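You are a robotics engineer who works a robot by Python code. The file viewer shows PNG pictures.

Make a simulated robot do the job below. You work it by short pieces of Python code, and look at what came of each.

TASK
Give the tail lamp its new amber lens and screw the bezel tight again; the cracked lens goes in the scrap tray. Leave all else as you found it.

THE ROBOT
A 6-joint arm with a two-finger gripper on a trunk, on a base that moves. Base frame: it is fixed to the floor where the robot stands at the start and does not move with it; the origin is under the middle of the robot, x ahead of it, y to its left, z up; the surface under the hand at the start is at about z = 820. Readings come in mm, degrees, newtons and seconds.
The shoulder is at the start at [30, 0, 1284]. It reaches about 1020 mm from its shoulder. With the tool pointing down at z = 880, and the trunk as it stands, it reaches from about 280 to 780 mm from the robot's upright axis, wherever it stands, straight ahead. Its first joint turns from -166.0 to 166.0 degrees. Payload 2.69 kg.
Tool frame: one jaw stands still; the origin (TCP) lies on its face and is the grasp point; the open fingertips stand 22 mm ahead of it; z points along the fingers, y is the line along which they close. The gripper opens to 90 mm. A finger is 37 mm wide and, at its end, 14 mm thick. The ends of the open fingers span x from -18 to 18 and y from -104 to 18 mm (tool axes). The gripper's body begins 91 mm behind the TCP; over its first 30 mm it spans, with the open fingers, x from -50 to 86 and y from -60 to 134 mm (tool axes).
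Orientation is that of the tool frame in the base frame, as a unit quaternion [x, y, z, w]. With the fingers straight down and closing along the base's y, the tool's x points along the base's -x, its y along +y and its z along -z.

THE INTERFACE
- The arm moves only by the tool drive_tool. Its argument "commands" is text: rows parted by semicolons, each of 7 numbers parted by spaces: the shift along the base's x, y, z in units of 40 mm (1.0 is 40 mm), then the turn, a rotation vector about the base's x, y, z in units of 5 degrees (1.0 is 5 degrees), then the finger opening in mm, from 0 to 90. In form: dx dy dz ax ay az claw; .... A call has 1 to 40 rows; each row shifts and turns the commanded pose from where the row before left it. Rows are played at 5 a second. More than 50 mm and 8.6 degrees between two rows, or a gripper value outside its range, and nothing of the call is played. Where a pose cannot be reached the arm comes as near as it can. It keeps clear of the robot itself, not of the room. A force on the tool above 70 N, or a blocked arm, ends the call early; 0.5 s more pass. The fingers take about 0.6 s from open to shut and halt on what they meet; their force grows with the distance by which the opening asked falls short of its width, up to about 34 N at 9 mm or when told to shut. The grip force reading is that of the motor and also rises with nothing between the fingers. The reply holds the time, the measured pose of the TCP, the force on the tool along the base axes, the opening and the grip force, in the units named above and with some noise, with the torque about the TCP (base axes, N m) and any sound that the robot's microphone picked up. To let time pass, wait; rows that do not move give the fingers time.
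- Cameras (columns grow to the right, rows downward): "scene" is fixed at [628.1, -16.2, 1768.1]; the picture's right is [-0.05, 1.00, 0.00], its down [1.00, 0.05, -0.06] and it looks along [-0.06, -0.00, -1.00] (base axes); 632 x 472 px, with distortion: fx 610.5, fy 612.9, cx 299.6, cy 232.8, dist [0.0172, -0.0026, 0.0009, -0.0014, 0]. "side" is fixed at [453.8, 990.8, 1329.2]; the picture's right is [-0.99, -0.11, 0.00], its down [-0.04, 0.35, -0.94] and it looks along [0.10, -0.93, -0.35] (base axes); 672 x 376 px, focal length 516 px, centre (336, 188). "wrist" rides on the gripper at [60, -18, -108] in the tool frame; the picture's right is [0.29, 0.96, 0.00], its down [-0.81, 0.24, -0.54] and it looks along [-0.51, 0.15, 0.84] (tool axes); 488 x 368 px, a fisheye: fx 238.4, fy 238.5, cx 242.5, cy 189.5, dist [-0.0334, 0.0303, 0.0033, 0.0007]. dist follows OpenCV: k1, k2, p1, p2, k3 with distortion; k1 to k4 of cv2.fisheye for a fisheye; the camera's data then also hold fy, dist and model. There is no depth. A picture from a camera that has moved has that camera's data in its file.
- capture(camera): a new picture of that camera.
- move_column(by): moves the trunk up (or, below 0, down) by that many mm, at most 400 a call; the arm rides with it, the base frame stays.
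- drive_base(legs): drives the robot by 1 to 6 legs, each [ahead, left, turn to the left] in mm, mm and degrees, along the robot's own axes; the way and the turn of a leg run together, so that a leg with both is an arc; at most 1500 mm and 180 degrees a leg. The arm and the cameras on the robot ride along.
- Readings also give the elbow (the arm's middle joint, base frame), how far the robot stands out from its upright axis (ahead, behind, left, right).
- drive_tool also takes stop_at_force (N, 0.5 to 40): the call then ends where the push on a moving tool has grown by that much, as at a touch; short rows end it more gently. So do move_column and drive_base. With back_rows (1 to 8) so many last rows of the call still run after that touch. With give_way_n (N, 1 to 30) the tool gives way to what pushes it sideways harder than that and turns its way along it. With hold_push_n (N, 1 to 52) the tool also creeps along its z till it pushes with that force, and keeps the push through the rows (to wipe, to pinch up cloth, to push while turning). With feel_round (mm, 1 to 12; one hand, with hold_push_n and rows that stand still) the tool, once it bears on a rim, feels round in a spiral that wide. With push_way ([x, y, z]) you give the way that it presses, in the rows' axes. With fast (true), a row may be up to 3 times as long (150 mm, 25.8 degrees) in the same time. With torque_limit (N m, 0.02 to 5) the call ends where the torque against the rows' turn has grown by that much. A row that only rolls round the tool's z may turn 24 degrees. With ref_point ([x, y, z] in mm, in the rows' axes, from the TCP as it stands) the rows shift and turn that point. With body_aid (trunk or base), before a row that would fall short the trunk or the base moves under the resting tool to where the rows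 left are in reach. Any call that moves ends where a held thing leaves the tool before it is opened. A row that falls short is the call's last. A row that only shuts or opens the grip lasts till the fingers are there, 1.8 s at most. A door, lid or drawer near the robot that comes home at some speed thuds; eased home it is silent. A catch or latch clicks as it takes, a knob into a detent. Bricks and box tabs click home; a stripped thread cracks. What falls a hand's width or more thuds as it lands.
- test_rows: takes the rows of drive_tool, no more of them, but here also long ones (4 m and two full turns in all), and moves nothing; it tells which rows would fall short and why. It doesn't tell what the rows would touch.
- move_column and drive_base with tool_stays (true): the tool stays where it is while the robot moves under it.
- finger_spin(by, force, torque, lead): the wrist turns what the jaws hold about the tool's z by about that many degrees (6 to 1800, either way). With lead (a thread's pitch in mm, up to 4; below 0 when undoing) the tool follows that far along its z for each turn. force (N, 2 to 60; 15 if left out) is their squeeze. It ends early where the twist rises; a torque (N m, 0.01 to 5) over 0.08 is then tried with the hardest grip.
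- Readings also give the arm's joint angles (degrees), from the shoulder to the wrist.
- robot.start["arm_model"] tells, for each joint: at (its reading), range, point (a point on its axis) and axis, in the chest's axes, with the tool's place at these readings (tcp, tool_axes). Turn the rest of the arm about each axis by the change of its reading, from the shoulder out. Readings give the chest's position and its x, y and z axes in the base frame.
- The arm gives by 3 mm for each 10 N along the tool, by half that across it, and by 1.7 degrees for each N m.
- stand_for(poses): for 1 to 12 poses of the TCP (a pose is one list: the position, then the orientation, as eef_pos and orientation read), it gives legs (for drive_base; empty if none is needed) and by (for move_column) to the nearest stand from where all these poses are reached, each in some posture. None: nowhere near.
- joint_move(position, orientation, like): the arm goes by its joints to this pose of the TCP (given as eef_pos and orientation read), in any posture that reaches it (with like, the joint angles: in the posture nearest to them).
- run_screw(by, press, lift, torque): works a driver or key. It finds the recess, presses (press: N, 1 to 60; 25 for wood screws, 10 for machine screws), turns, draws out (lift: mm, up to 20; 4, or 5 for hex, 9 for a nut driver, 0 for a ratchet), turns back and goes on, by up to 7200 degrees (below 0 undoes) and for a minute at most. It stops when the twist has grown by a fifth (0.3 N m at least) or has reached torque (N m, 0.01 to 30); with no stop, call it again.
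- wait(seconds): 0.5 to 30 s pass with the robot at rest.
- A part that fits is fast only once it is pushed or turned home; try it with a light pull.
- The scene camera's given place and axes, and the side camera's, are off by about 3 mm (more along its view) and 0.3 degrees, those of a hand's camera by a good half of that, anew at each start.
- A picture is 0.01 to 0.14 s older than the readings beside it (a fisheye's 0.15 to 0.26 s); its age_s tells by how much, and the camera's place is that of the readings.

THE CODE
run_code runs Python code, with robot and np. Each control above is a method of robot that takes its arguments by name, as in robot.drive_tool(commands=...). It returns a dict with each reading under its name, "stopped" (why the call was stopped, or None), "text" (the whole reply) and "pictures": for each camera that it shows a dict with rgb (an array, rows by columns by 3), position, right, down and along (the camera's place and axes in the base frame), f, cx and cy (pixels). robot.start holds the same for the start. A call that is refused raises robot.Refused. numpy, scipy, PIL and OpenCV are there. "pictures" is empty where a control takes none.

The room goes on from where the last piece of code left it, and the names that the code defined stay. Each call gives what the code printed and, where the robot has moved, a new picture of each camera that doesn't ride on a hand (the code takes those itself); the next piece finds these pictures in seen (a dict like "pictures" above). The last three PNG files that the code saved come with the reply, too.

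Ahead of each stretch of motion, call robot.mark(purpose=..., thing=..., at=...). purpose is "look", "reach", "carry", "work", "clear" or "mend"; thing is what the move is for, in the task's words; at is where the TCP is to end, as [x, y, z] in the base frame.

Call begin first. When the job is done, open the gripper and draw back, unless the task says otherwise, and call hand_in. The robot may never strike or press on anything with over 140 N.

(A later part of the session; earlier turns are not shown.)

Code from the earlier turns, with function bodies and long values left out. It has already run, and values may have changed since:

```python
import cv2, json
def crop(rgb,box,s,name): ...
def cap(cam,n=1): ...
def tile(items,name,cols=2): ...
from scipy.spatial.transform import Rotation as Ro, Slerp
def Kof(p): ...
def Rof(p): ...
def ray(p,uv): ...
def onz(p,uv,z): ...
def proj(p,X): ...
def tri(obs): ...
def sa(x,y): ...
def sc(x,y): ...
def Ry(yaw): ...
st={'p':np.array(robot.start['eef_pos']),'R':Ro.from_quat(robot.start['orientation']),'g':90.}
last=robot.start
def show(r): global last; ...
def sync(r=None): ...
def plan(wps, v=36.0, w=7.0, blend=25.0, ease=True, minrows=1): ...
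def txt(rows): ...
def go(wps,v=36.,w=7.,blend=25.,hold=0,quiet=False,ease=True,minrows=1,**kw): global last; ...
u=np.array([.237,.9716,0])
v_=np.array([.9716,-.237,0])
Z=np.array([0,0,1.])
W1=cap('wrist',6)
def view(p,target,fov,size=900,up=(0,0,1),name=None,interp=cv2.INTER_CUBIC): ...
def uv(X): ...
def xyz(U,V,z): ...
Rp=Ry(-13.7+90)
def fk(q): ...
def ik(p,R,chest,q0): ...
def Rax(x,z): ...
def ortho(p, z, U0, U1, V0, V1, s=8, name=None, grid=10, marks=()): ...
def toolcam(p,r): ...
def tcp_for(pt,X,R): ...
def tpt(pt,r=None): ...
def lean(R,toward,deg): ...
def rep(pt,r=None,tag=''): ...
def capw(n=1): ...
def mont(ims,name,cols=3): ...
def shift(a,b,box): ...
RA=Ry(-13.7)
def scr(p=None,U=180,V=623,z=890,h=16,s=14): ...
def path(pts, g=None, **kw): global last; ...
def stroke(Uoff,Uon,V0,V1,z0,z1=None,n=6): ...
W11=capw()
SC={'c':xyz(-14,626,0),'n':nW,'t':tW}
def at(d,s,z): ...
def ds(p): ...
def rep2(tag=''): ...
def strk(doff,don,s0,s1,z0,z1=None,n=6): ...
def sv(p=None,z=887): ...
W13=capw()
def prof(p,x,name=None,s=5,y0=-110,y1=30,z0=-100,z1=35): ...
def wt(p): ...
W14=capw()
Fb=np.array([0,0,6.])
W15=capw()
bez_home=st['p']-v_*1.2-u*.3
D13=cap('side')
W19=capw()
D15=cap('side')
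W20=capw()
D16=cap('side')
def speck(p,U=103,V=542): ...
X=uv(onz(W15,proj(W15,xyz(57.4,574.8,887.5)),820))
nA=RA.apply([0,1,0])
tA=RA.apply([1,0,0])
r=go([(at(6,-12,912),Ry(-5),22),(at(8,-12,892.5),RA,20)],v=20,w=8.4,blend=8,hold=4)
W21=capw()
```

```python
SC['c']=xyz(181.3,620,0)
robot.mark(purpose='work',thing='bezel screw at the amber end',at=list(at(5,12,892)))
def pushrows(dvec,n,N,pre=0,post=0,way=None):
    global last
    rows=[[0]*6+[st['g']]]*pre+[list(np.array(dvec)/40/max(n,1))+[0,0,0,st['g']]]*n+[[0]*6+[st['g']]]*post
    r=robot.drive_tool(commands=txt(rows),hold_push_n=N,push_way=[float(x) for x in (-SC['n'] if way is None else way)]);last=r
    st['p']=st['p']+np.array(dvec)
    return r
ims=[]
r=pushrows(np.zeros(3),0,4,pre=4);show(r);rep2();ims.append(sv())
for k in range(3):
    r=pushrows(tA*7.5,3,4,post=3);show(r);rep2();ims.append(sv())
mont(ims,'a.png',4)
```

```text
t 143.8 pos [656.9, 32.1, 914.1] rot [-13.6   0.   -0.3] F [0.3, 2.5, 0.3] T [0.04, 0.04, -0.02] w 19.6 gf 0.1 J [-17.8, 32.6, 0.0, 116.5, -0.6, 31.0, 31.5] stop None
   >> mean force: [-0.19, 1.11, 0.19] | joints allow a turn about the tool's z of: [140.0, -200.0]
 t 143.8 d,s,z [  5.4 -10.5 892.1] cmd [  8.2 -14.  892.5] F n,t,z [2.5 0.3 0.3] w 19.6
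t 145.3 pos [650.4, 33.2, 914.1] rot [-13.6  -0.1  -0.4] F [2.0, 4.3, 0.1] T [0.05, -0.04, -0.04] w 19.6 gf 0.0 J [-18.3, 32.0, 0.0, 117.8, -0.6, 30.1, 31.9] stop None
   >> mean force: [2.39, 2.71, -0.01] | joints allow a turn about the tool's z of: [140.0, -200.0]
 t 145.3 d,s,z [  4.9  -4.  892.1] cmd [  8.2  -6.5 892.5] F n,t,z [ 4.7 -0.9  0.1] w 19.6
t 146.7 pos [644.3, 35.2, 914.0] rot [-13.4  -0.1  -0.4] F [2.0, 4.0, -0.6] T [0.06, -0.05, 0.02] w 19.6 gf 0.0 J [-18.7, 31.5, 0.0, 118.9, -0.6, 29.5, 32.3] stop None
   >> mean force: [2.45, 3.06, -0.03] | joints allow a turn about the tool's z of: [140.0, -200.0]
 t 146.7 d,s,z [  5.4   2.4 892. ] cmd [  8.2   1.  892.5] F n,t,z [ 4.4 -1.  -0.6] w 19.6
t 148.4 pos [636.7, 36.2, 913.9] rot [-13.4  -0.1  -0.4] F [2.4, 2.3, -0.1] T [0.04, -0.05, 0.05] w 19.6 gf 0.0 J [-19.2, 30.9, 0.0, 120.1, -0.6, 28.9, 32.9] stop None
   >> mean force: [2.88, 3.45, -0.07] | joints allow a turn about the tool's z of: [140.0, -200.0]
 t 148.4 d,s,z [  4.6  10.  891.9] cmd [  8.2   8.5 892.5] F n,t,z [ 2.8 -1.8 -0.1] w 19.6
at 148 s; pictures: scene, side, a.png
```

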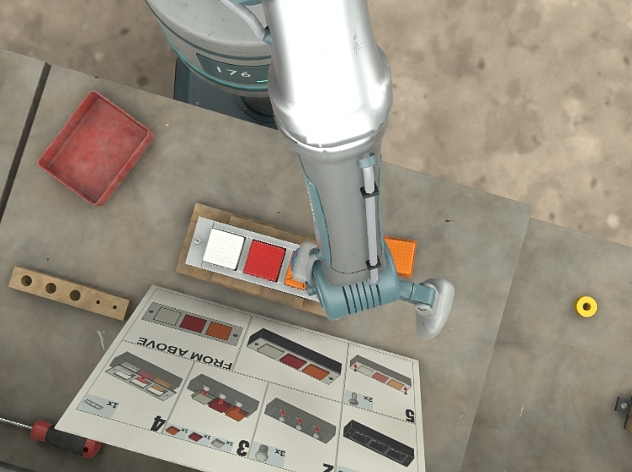

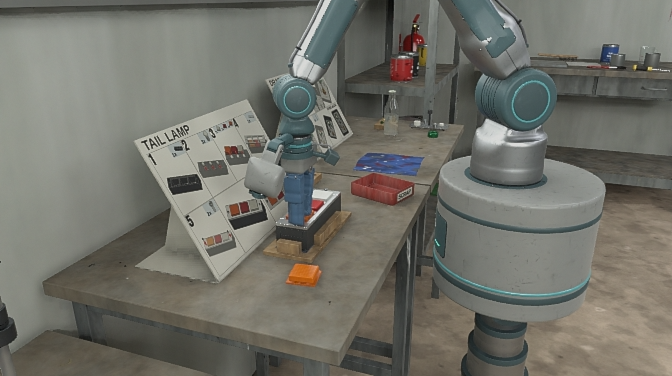

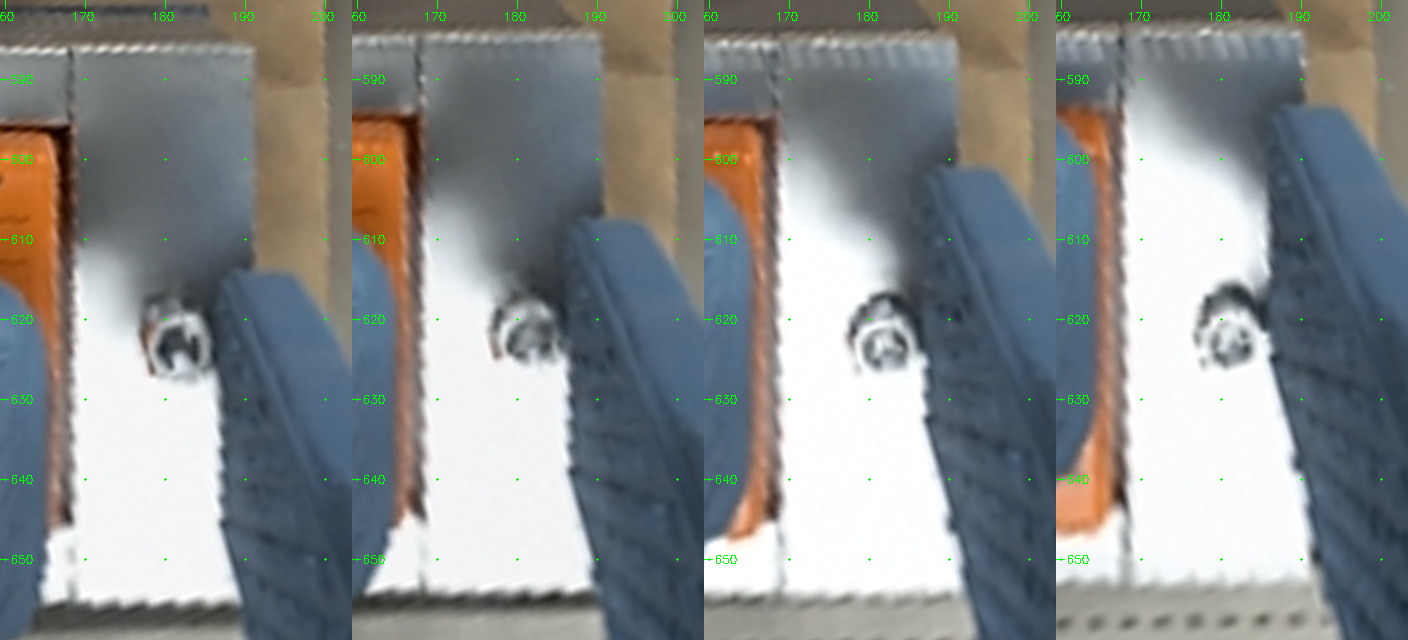

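```python
def resync_d():
    d=ds(last['eef_pos'])[0]-0.3*max(0,np.array(last['contact_force'])@SC['n'])
    st['p']=st['p']+SC['n']*(d-(st['p']-SC['c'])@SC['n'])
def meanF(r):
    F=np.array(r.get('mean force',r['contact_force']));return np.round([F@SC['n'],F@SC['t'],F[2]],2)
def fstroke(N,s0,s1,z0,z1=None,doff=9.,dc=5.,n=7,post=2):
    z1=z0 if z1 is None else z1
    d,s,z=ds(st['p']);sg=np.sign(s0-s1)
    r=path([(at(doff,s+sg,z),2),(at(doff,s0,z0),3),(at(dc-0.3*N,s0,z0),2)])
    if r['stopped']: return r
    a=ds(r['eef_pos']);fa=meanF(r)
    r=pushrows(SC['t']*(s1-s0)+Z*(z1-z0),n,N,post=post);resync_d()
    print('t',r['t'],'from',a,fa,'to',ds(r['eef_pos']),'F',meanF(r),r['stopped'] or '',[l for l in r['text'].split('\n') if 'sound' in l or 'heard' in l] or '')
    return r
resync_d();ims=[ims[-1]]
for k in range(5):
    r=fstroke(6,-16,11,892.5);ims.append(sv())
    if r['stopped'] or meanF(r)[0]<3: break
mont([i[160:] for i in ims],'a.png',3)
```

```text
t 151.9 from [  4.2 -14.4 893.1] [2.89 0.81 1.6 ] to [  5.   12.6 892.3] F [ 5.19 -2.43  0.05]  
t 155.6 from [  3.8 -14.9 892.8] [7.54 0.3  0.  ] to [  4.5  11.5 893.3] F [ 5.15 -2.96  0.37]  
t 159.3 from [  4.5 -15.3 893.7] [4.06 1.09 2.  ] to [  5.3  10.4 893.3] F [ 5.6  -2.99 -0.2 ]  
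t 163.1 from [  3.6 -16.7 892.7] [ 7.51 -1.67 -0.6 ] to [  5.4   9.8 894.1] F [ 5.24 -3.06  0.12]  
t 166.7 from [  5.2 -17.6 895.4] [7.4  0.05 3.6 ] to [  4.8   9.  894. ] F [ 5.57 -2.39 -0.15]
at 167 s; pictures: scene, side, a.png
```

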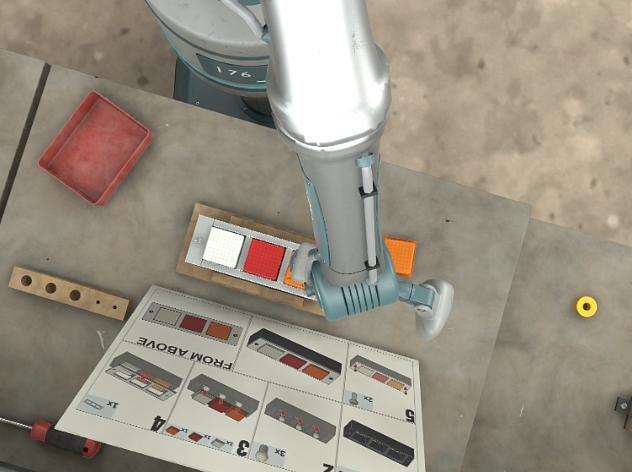

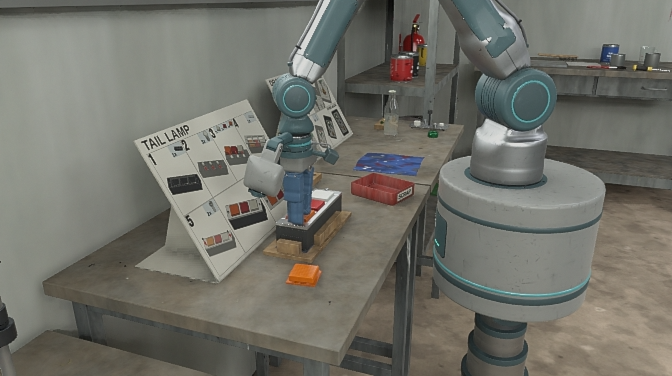

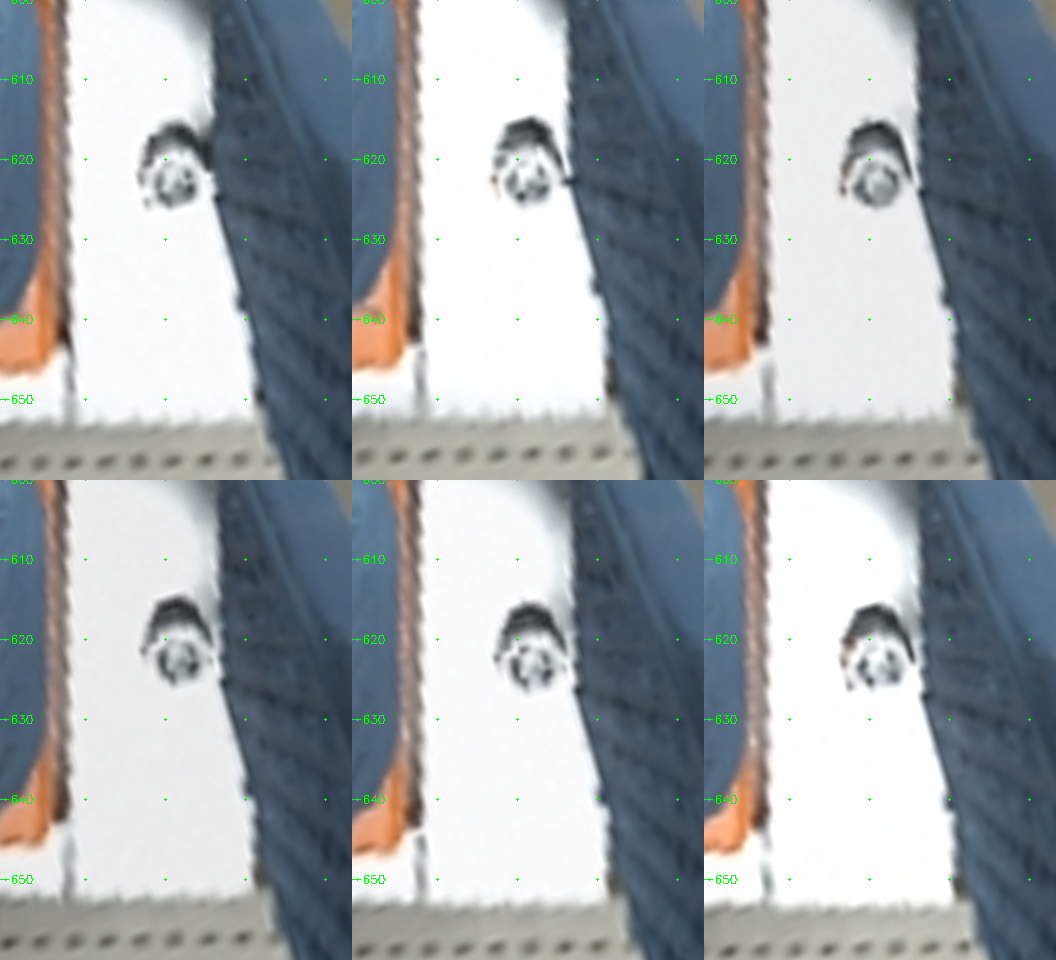

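```python
sync();resync_d();ims=[ims[-1]]
r=fstroke(6,-14,11,890.5,895.5,n=9);ims.append(sv())
mont([i[160:] for i in ims],'a.png',3)
```

```text
t 171.0 from [  5.1 -12.7 889.9] [ 3.15 -1.09 -2.3 ] to [  2.   11.9 896.5] F [ 0.15  0.18 -0.14]
at 171 s; pictures: scene, side, a.png
```

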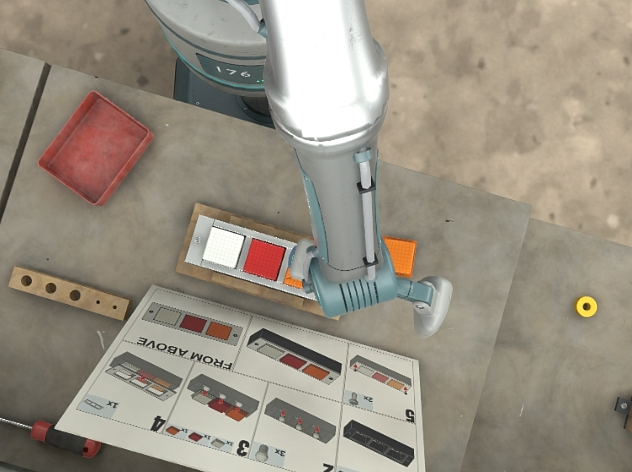

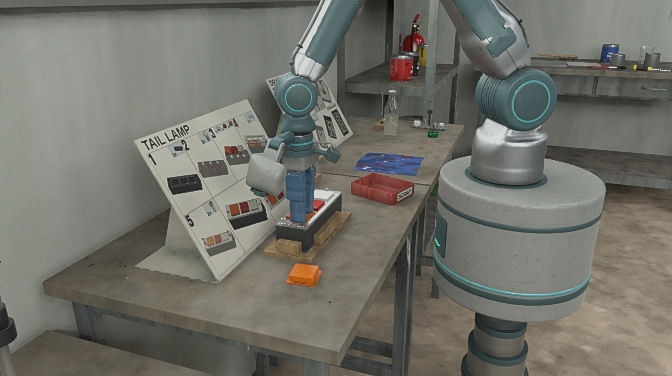

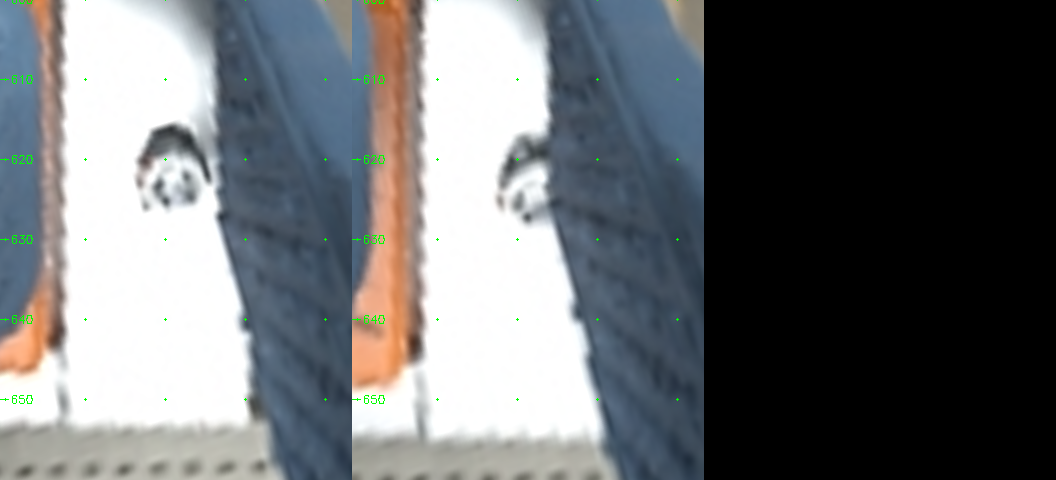

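```python
sync()
RB=Ro.from_euler('z',0.3,degrees=True)*lean(Rp,v_,10);Fb=np.array([0,0,11.])
robot.mark(purpose='reach',thing='bezel',at=list(tcp_for(Fb,xyz(82,588,887.5),RB)))
r=go([(st['p']+Z*20+u*3,None,40),(tcp_for(Fb,xyz(90,584,925),RB),Ro.from_euler('z',-8,degrees=True)*RB,80),(tcp_for(Fb,xyz(82,583,906),RB),RB,81)],v=20,w=8.4,blend=8,hold=4);rep(Fb)
W22=capw()
ortho(W22,887.5,-40,200,570,680,6,'a.png',10);
```

```text
t 174.7 pos [587.1, -59.6, 915.5] rot [76.   9.7  2.6] F [0.1, 0.4, -0.7] T [-0.02, 0.0, 0.01] w 79.4 gf 0.1 J [-5.9, 28.7, 0.0, 125.6, 6.1, 35.0, -76.0] stop None
   >> mean force: [0.05, -0.31, -0.04] | joints allow a turn about the tool's z of: [240.0, -90.0]
 t 174.7 pt [ 81.3 582.6 904.7] cmd [ 82.  583.1 906. ] F(u,v,z) [ 0.4  0.  -0.7] T [-0.02, 0.0, 0.01] w 79.4
at 175 s; pictures: scene, side, a.png
```

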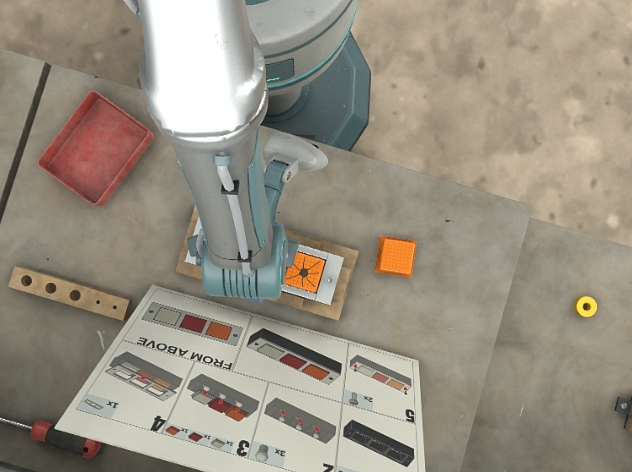

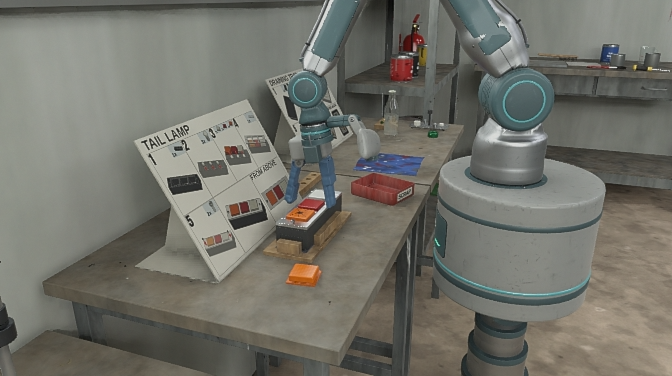

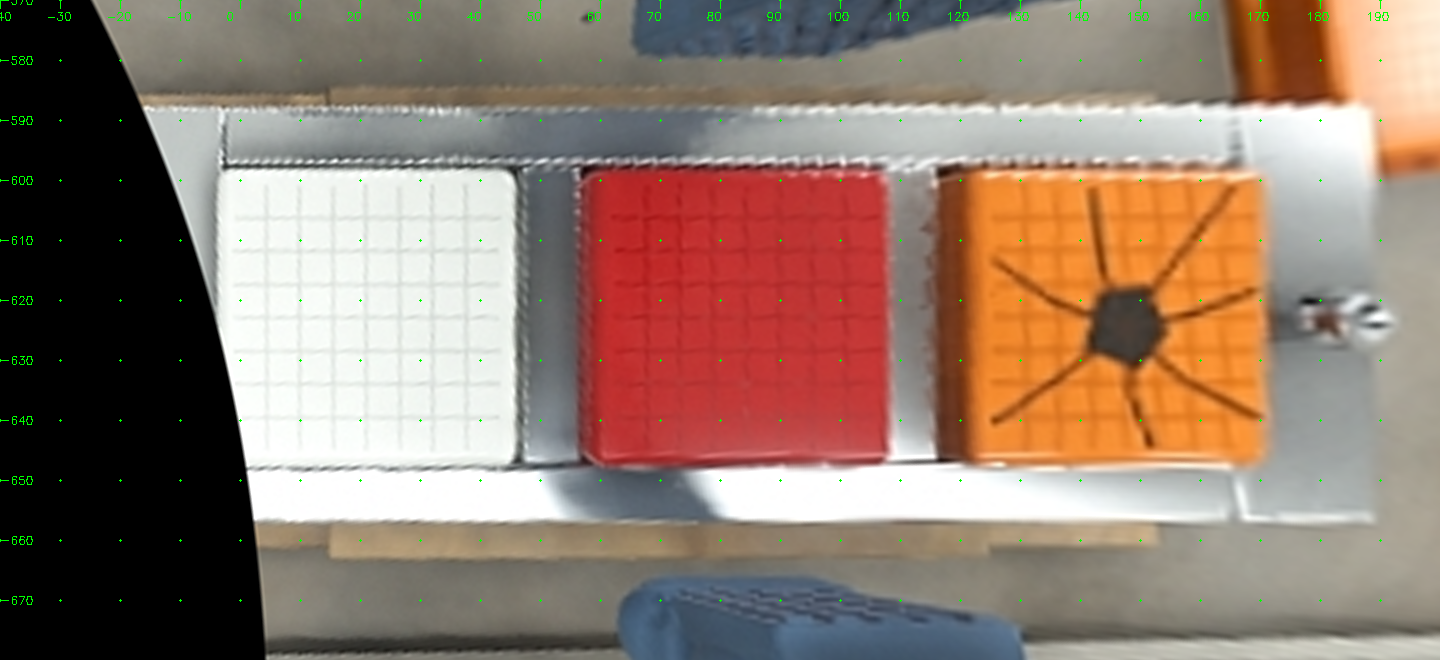

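```python
tg=tcp_for(Fb,xyz(82.3,587,887.8),RB)
r=go([(tg-v_*3+Z*2,RB,80),(tg,None,76)],v=8,blend=2,hold=1,quiet=True);rep(Fb)
r=path([(tg,4)],g=68.0);rep(Fb);print('grip',r['finger_force'])
bez_home=st['p'].copy();W23=capw()
robot.mark(purpose='carry',thing='bezel',at=list(xyz(-192,722,854)))
r=go([(bez_home+Z*3,None,None)],v=1.2,ease=False,hold=3);rep(Fb)
if not r['stopped']: r=go([(bez_home+Z*9,None,None)],v=1.2,ease=False,hold=3);rep(Fb)
W24=capw();D17=cap('side')
ortho(W24,tpt(Fb)[2],-40,200,570,680,6,'a.png',10);
tile([(D16['rgb'],(262,170,352,265),9),(D17['rgb'],(262,170,352,265),9)],'b.png')
```

```text
t 176.0 pt [ 81.9 585.6 887.5] cmd [ 82.3 587.1 887.8] F(u,v,z) [-0.4  0.2 -0.9] T [-0.02, -0.01, 0.0] w 75.6 
 t 177.2 pt [ 82.  588.3 887.5] cmd [ 82.3 587.1 887.8] F(u,v,z) [ 0.3  3.8 -0.5] T [0.0, 0.0, 0.01] w 70.1 
grip 8.3
t 178.6 pos [590.9, -60.3, 899.4] rot [76.2  9.8  2.4] F [3.2, -0.7, 0.1] T [-0.01, -0.02, 0.01] w 70.1 gf 8.4 J [-5.9, 31.0, 0.0, 125.0, 6.0, 33.4, -76.2] stop None
   >> mean force: [3.45, -2.01, -0.93] | joints allow a turn about the tool's z of: [250.0, -90.0]
 t 178.6 pt [ 81.5 586.5 888.6] cmd [ 82.3 587.1 890.8] F(u,v,z) [0.1 3.3 0.1] T [-0.01, -0.02, 0.01] w 70.1 
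t 180.3 pos [591.8, -61.1, 906.0] rot [76.3 10.   2.7] F [1.0, 1.1, -4.4] T [0.11, 0.08, -0.05] w 69.5 gf 6.8 J [-5.7, 30.2, 0.0, 125.1, 6.1, 34.4, -76.6] stop None
   >> mean force: [1.49, 1.28, -4.04] | joints allow a turn about the tool's z of: [250.0, -90.0]
 t 180.3 pt [ 80.9 587.5 895.2] cmd [ 82.3 587.1 896.8] F(u,v,z) [ 1.3  0.7 -4.4] T [0.11, 0.08, -0.05] w 69.5
at 180 s; pictures: scene, side, a.png, b.png
```

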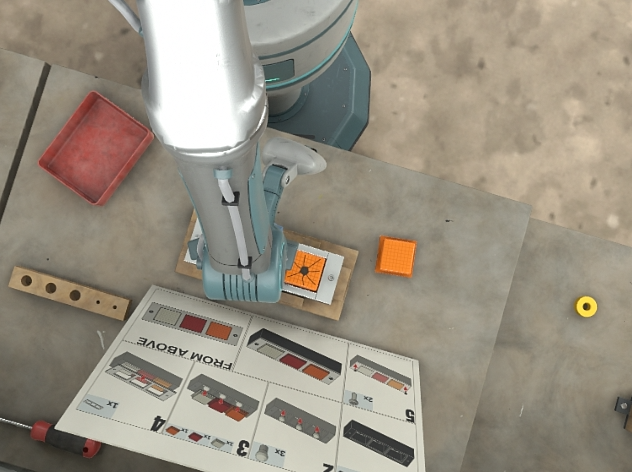

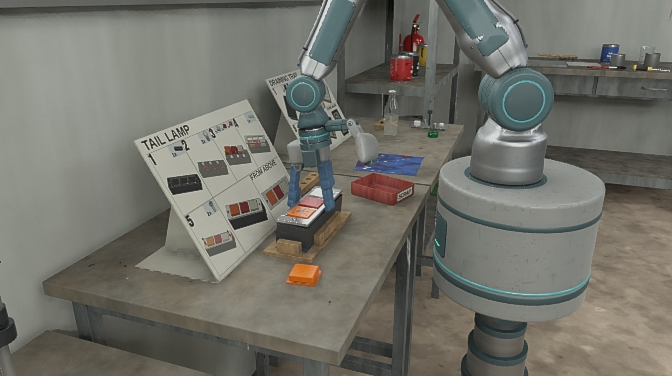

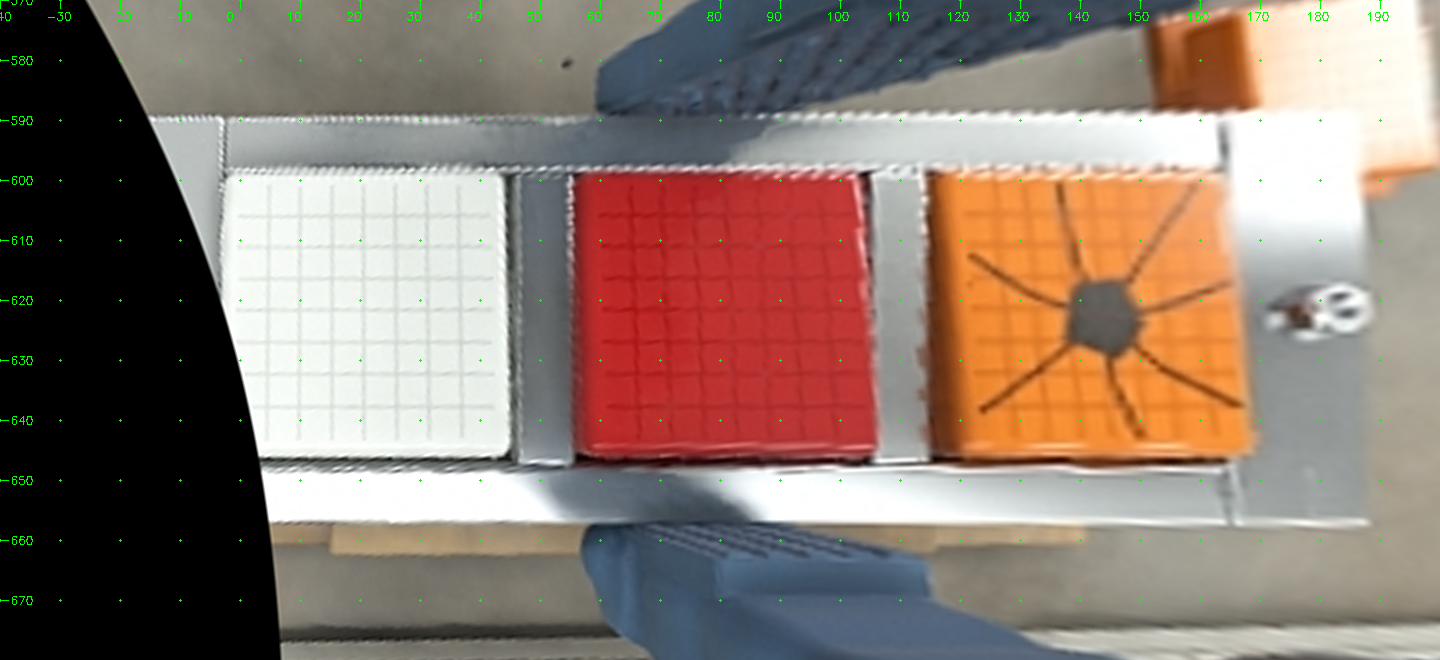

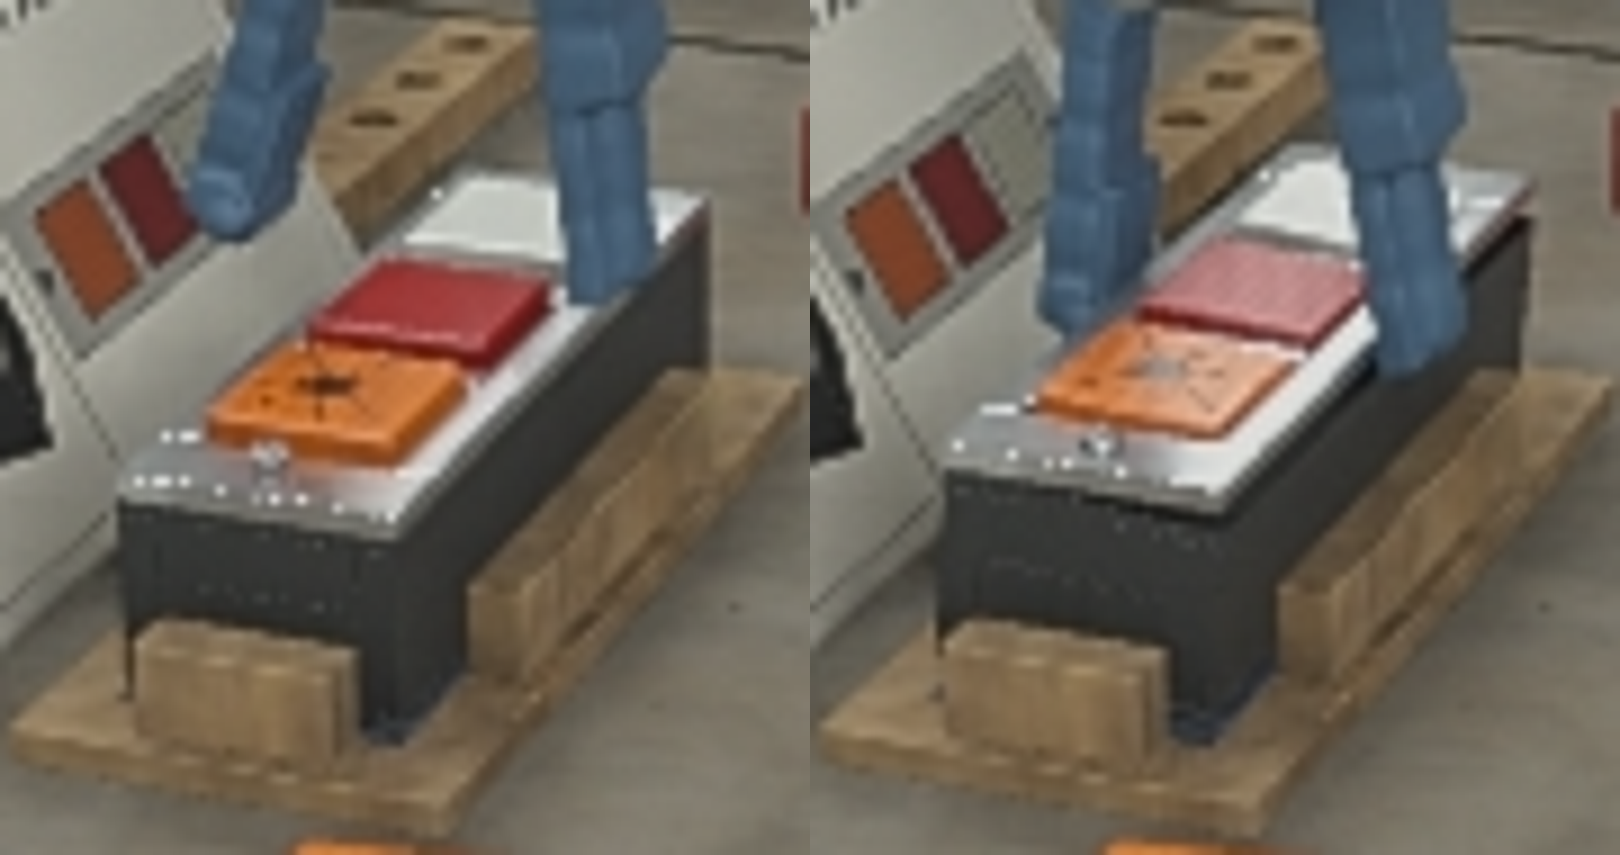

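```python
robot.mark(purpose='mend',thing='bezel',at=list(st['p']+v_*5))
r=go([(st['p']+v_*5,None,None)],v=1.2,ease=False,hold=3);rep(Fb)
W25=capw();D18=cap('side')
ortho(W25,tpt(Fb)[2],-40,200,570,680,6,'a.png',10);
tile([(D16['rgb'],(262,170,352,265),9),(D18['rgb'],(262,170,352,265),9)],'b.png')
```

```text
t 182.0 pos [594.8, -62.8, 906.3] rot [76.3 10.2  2.5] F [-0.2, -1.1, -5.4] T [0.03, 0.17, -0.02] w 69.2 gf 6.0 J [-5.6, 30.7, 0.0, 124.0, 5.9, 35.0, -76.4] stop None
   >> mean force: [-0.31, 0.17, -4.59] | joints allow a turn about the tool's z of: [250.0, -90.0]
 t 182.0 pt [ 80.  590.8 895.5] cmd [ 82.3 592.1 896.8] F(u,v,z) [-1.1  0.1 -5.4] T [0.03, 0.17, -0.02] w 69.2
at 182 s; pictures: scene, side, a.png, b.png
```

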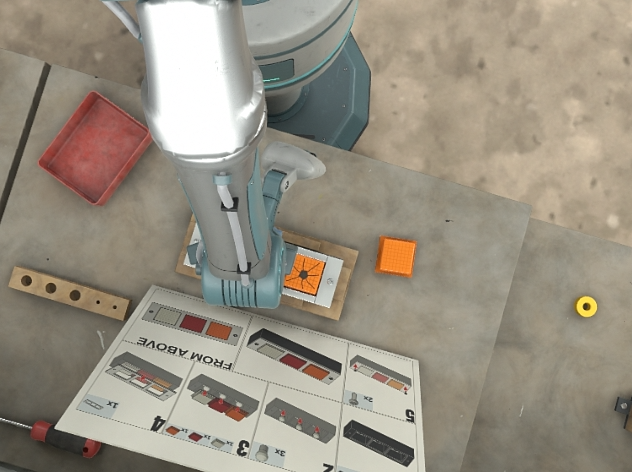

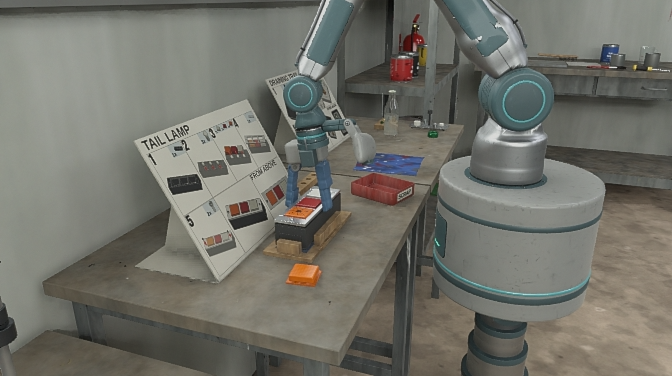

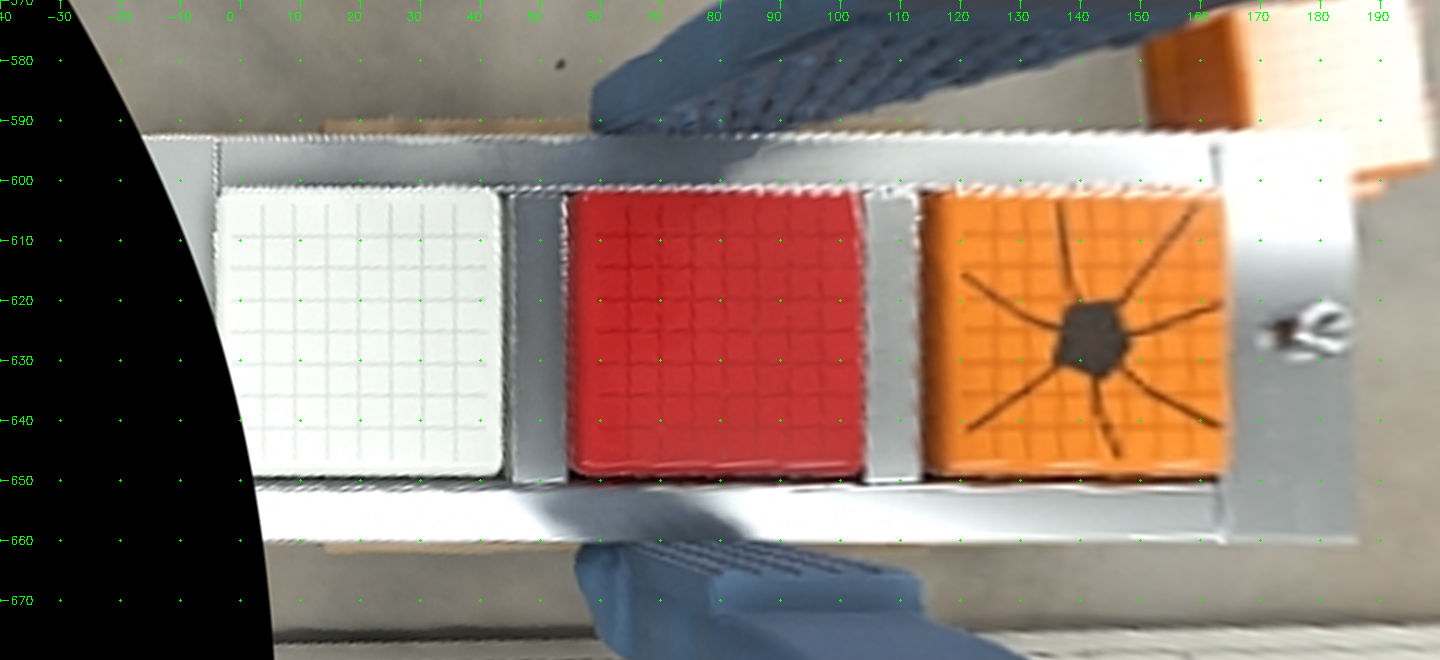

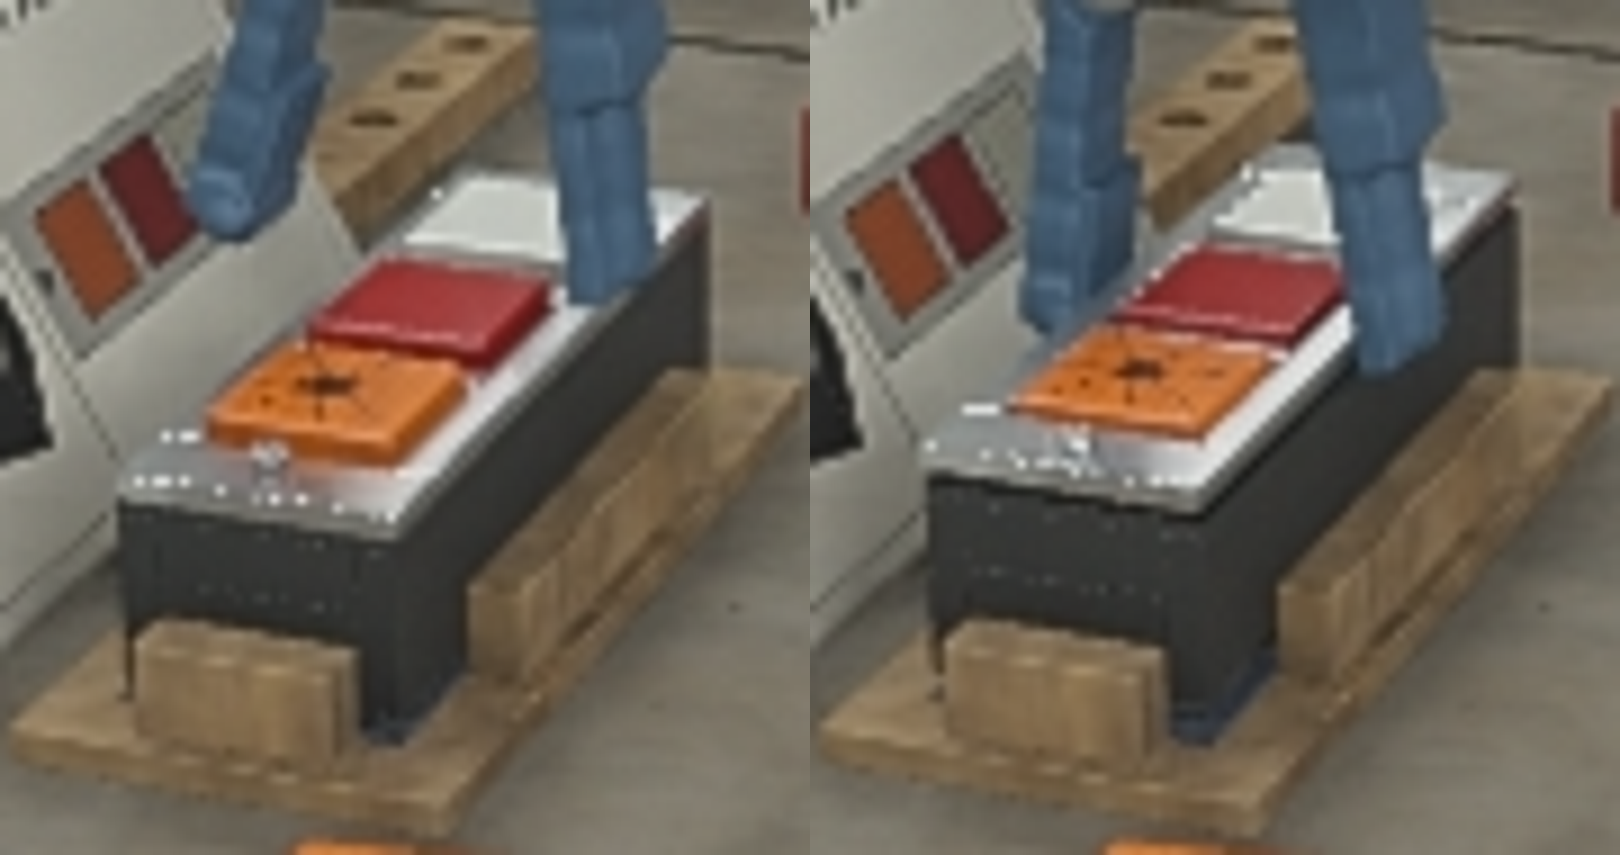

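```python
r=go([(st['p']-Z*9.5-v_*1,None,None)],v=2,ease=False,hold=1,quiet=True);rep(Fb)
r=path([(st['p'],2)],g=78)
SC.update(c=xyz(181.3,621,0))
robot.mark(purpose='reach',thing='bezel screw at the amber end',at=list(at(8,-13,892)))
r=go([(st['p']-v_*3,None,80),(st['p']-v_*3+Z*42,None,78),(at(6,-13,914),Ry(-5),22),(at(9,-13,892.5),RA,20)],v=20,w=8.4,blend=4,hold=3);rep2()
W26=capw();mont([sv(W26,888)],'a.png',1)
```

```text
t 183.3 pt [ 81.2 590.8 889. ] cmd [ 82.3 591.1 887.3] F(u,v,z) [ 1.3 -3.3  7.8] T [0.04, 0.1, -0.02] w 69.2 
t 188.5 pos [661.0, 33.3, 912.8] rot [-13.8   0.1  -0.2] F [-0.9, -0.1, 0.1] T [-0.03, 0.0, 0.02] w 19.2 gf 0.0 J [-17.9, 33.1, 0.0, 115.8, -0.4, 31.3, 31.6] stop None
   >> mean force: [0.24, 0.15, 0.31] | joints allow a turn about the tool's z of: [140.0, -200.0]
 t 188.5 d,s,z [  7.6 -13.2 890.8] cmd [  9.  -13.  892.5] F n,t,z [-0.3  0.9  0.1] w 19.2
at 189 s; pictures: scene, side, a.png
```

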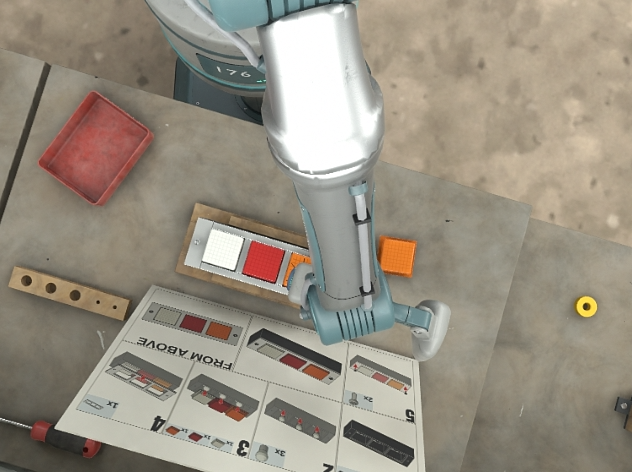

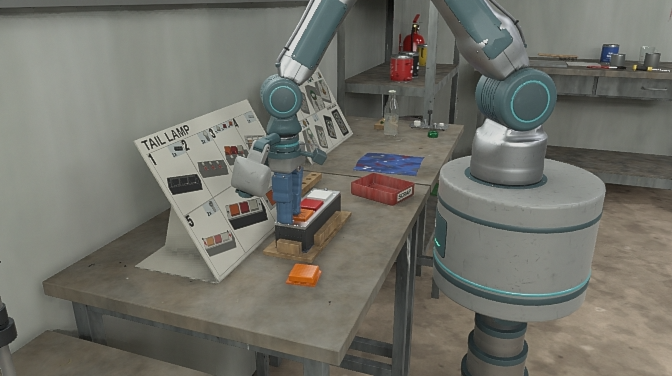

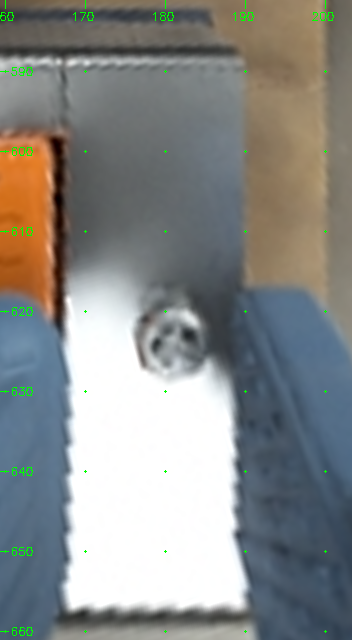

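```python
tile([(D16['rgb'],(262,170,352,265),9),(seen['side']['rgb'],(262,170,352,265),9)],'b.png')
mont([ortho(p,888,0,210,570,670,7) for p in (W21,W26)],'a.png',1)
```

```text
at 189 s; pictures: b.png, a.png
```

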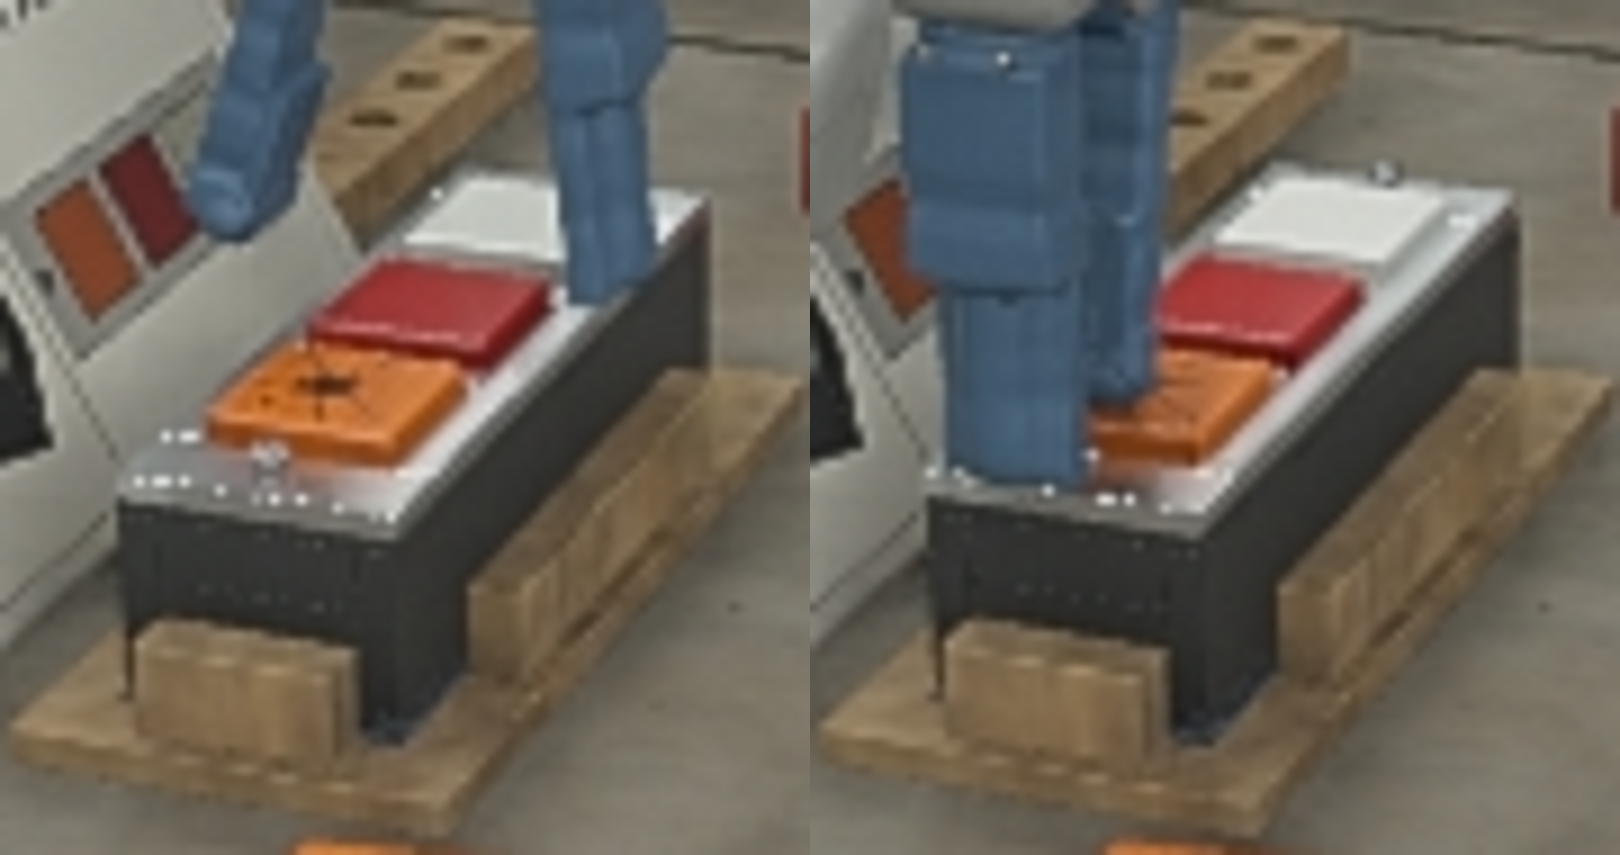

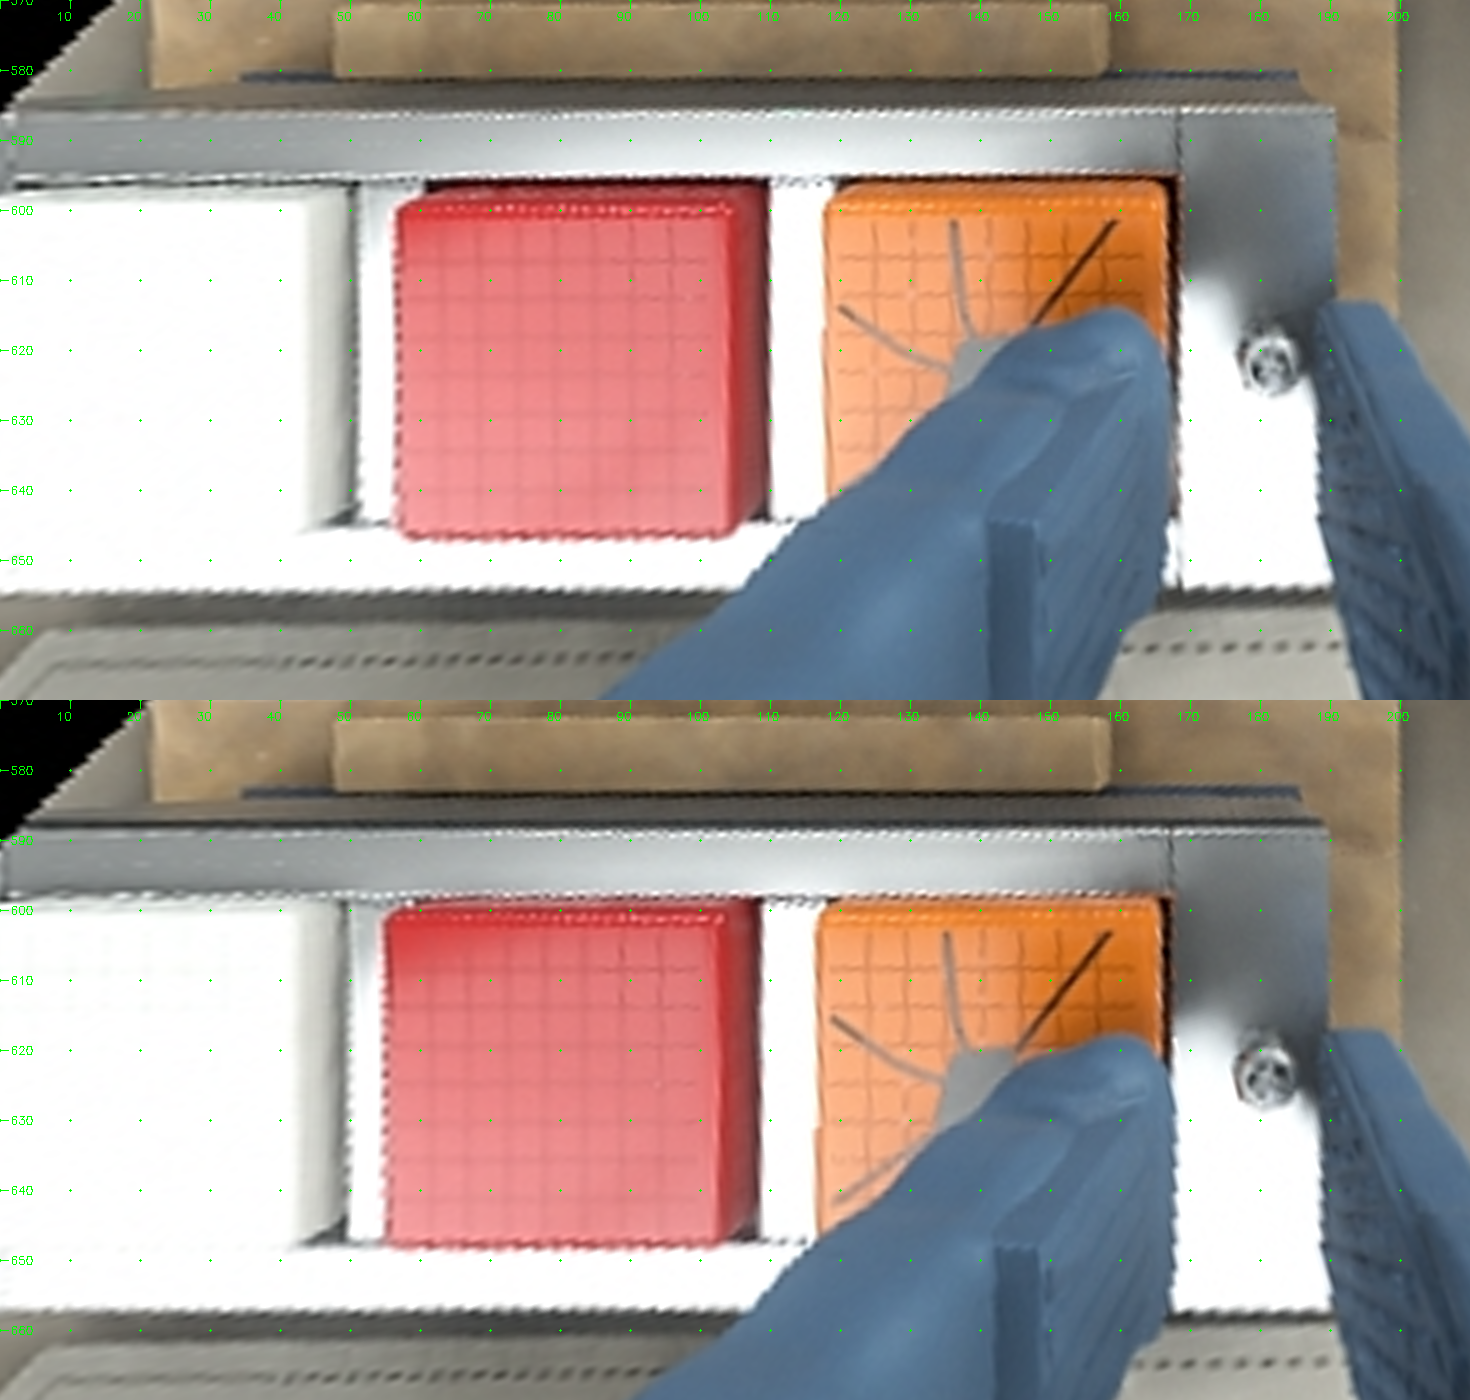

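```python
SC.update(c=xyz(180.6,621.6,0))
robot.mark(purpose='work',thing='bezel screw at the amber end',at=list(at(5,12,892)))
def seg(p,n,hold=3):
    r=path([(p,n),(p,hold)]);print('t',r['t'],ds(r['eef_pos']),'cmd',ds(st['p']),'F',meanF(r),'T',r['ft_torque']);return r
ims=[]
r=seg(at(2,-12.5,892),3);ims.append(sv())
for s in(-4,4,12):
    r=seg(at(2,s,892),4);ims.append(sv())
mont(ims,'a.png',4)
```

```text
t 189.8 [  4.4 -12.3 891.2] cmd [  2.  -12.5 892. ] F [12.16 -0.2   0.59] T [0.26, -0.01, -0.1]
t 191.3 [  5.   -6.3 892.7] cmd [  2.  -4. 892.] F [14.47 -7.6   1.29] T [0.22, -0.19, -0.12]
t 192.8 [  4.8   1.6 893.1] cmd [  2.   4. 892.] F [14.72 -7.2   1.79] T [0.22, -0.19, -0.03]
t 194.3 [  5.9   8.6 893. ] cmd [  2.  12. 892.] F [12.77 -6.8   0.71] T [0.19, -0.18, 0.06]
at 194 s; pictures: scene, side, a.png
```

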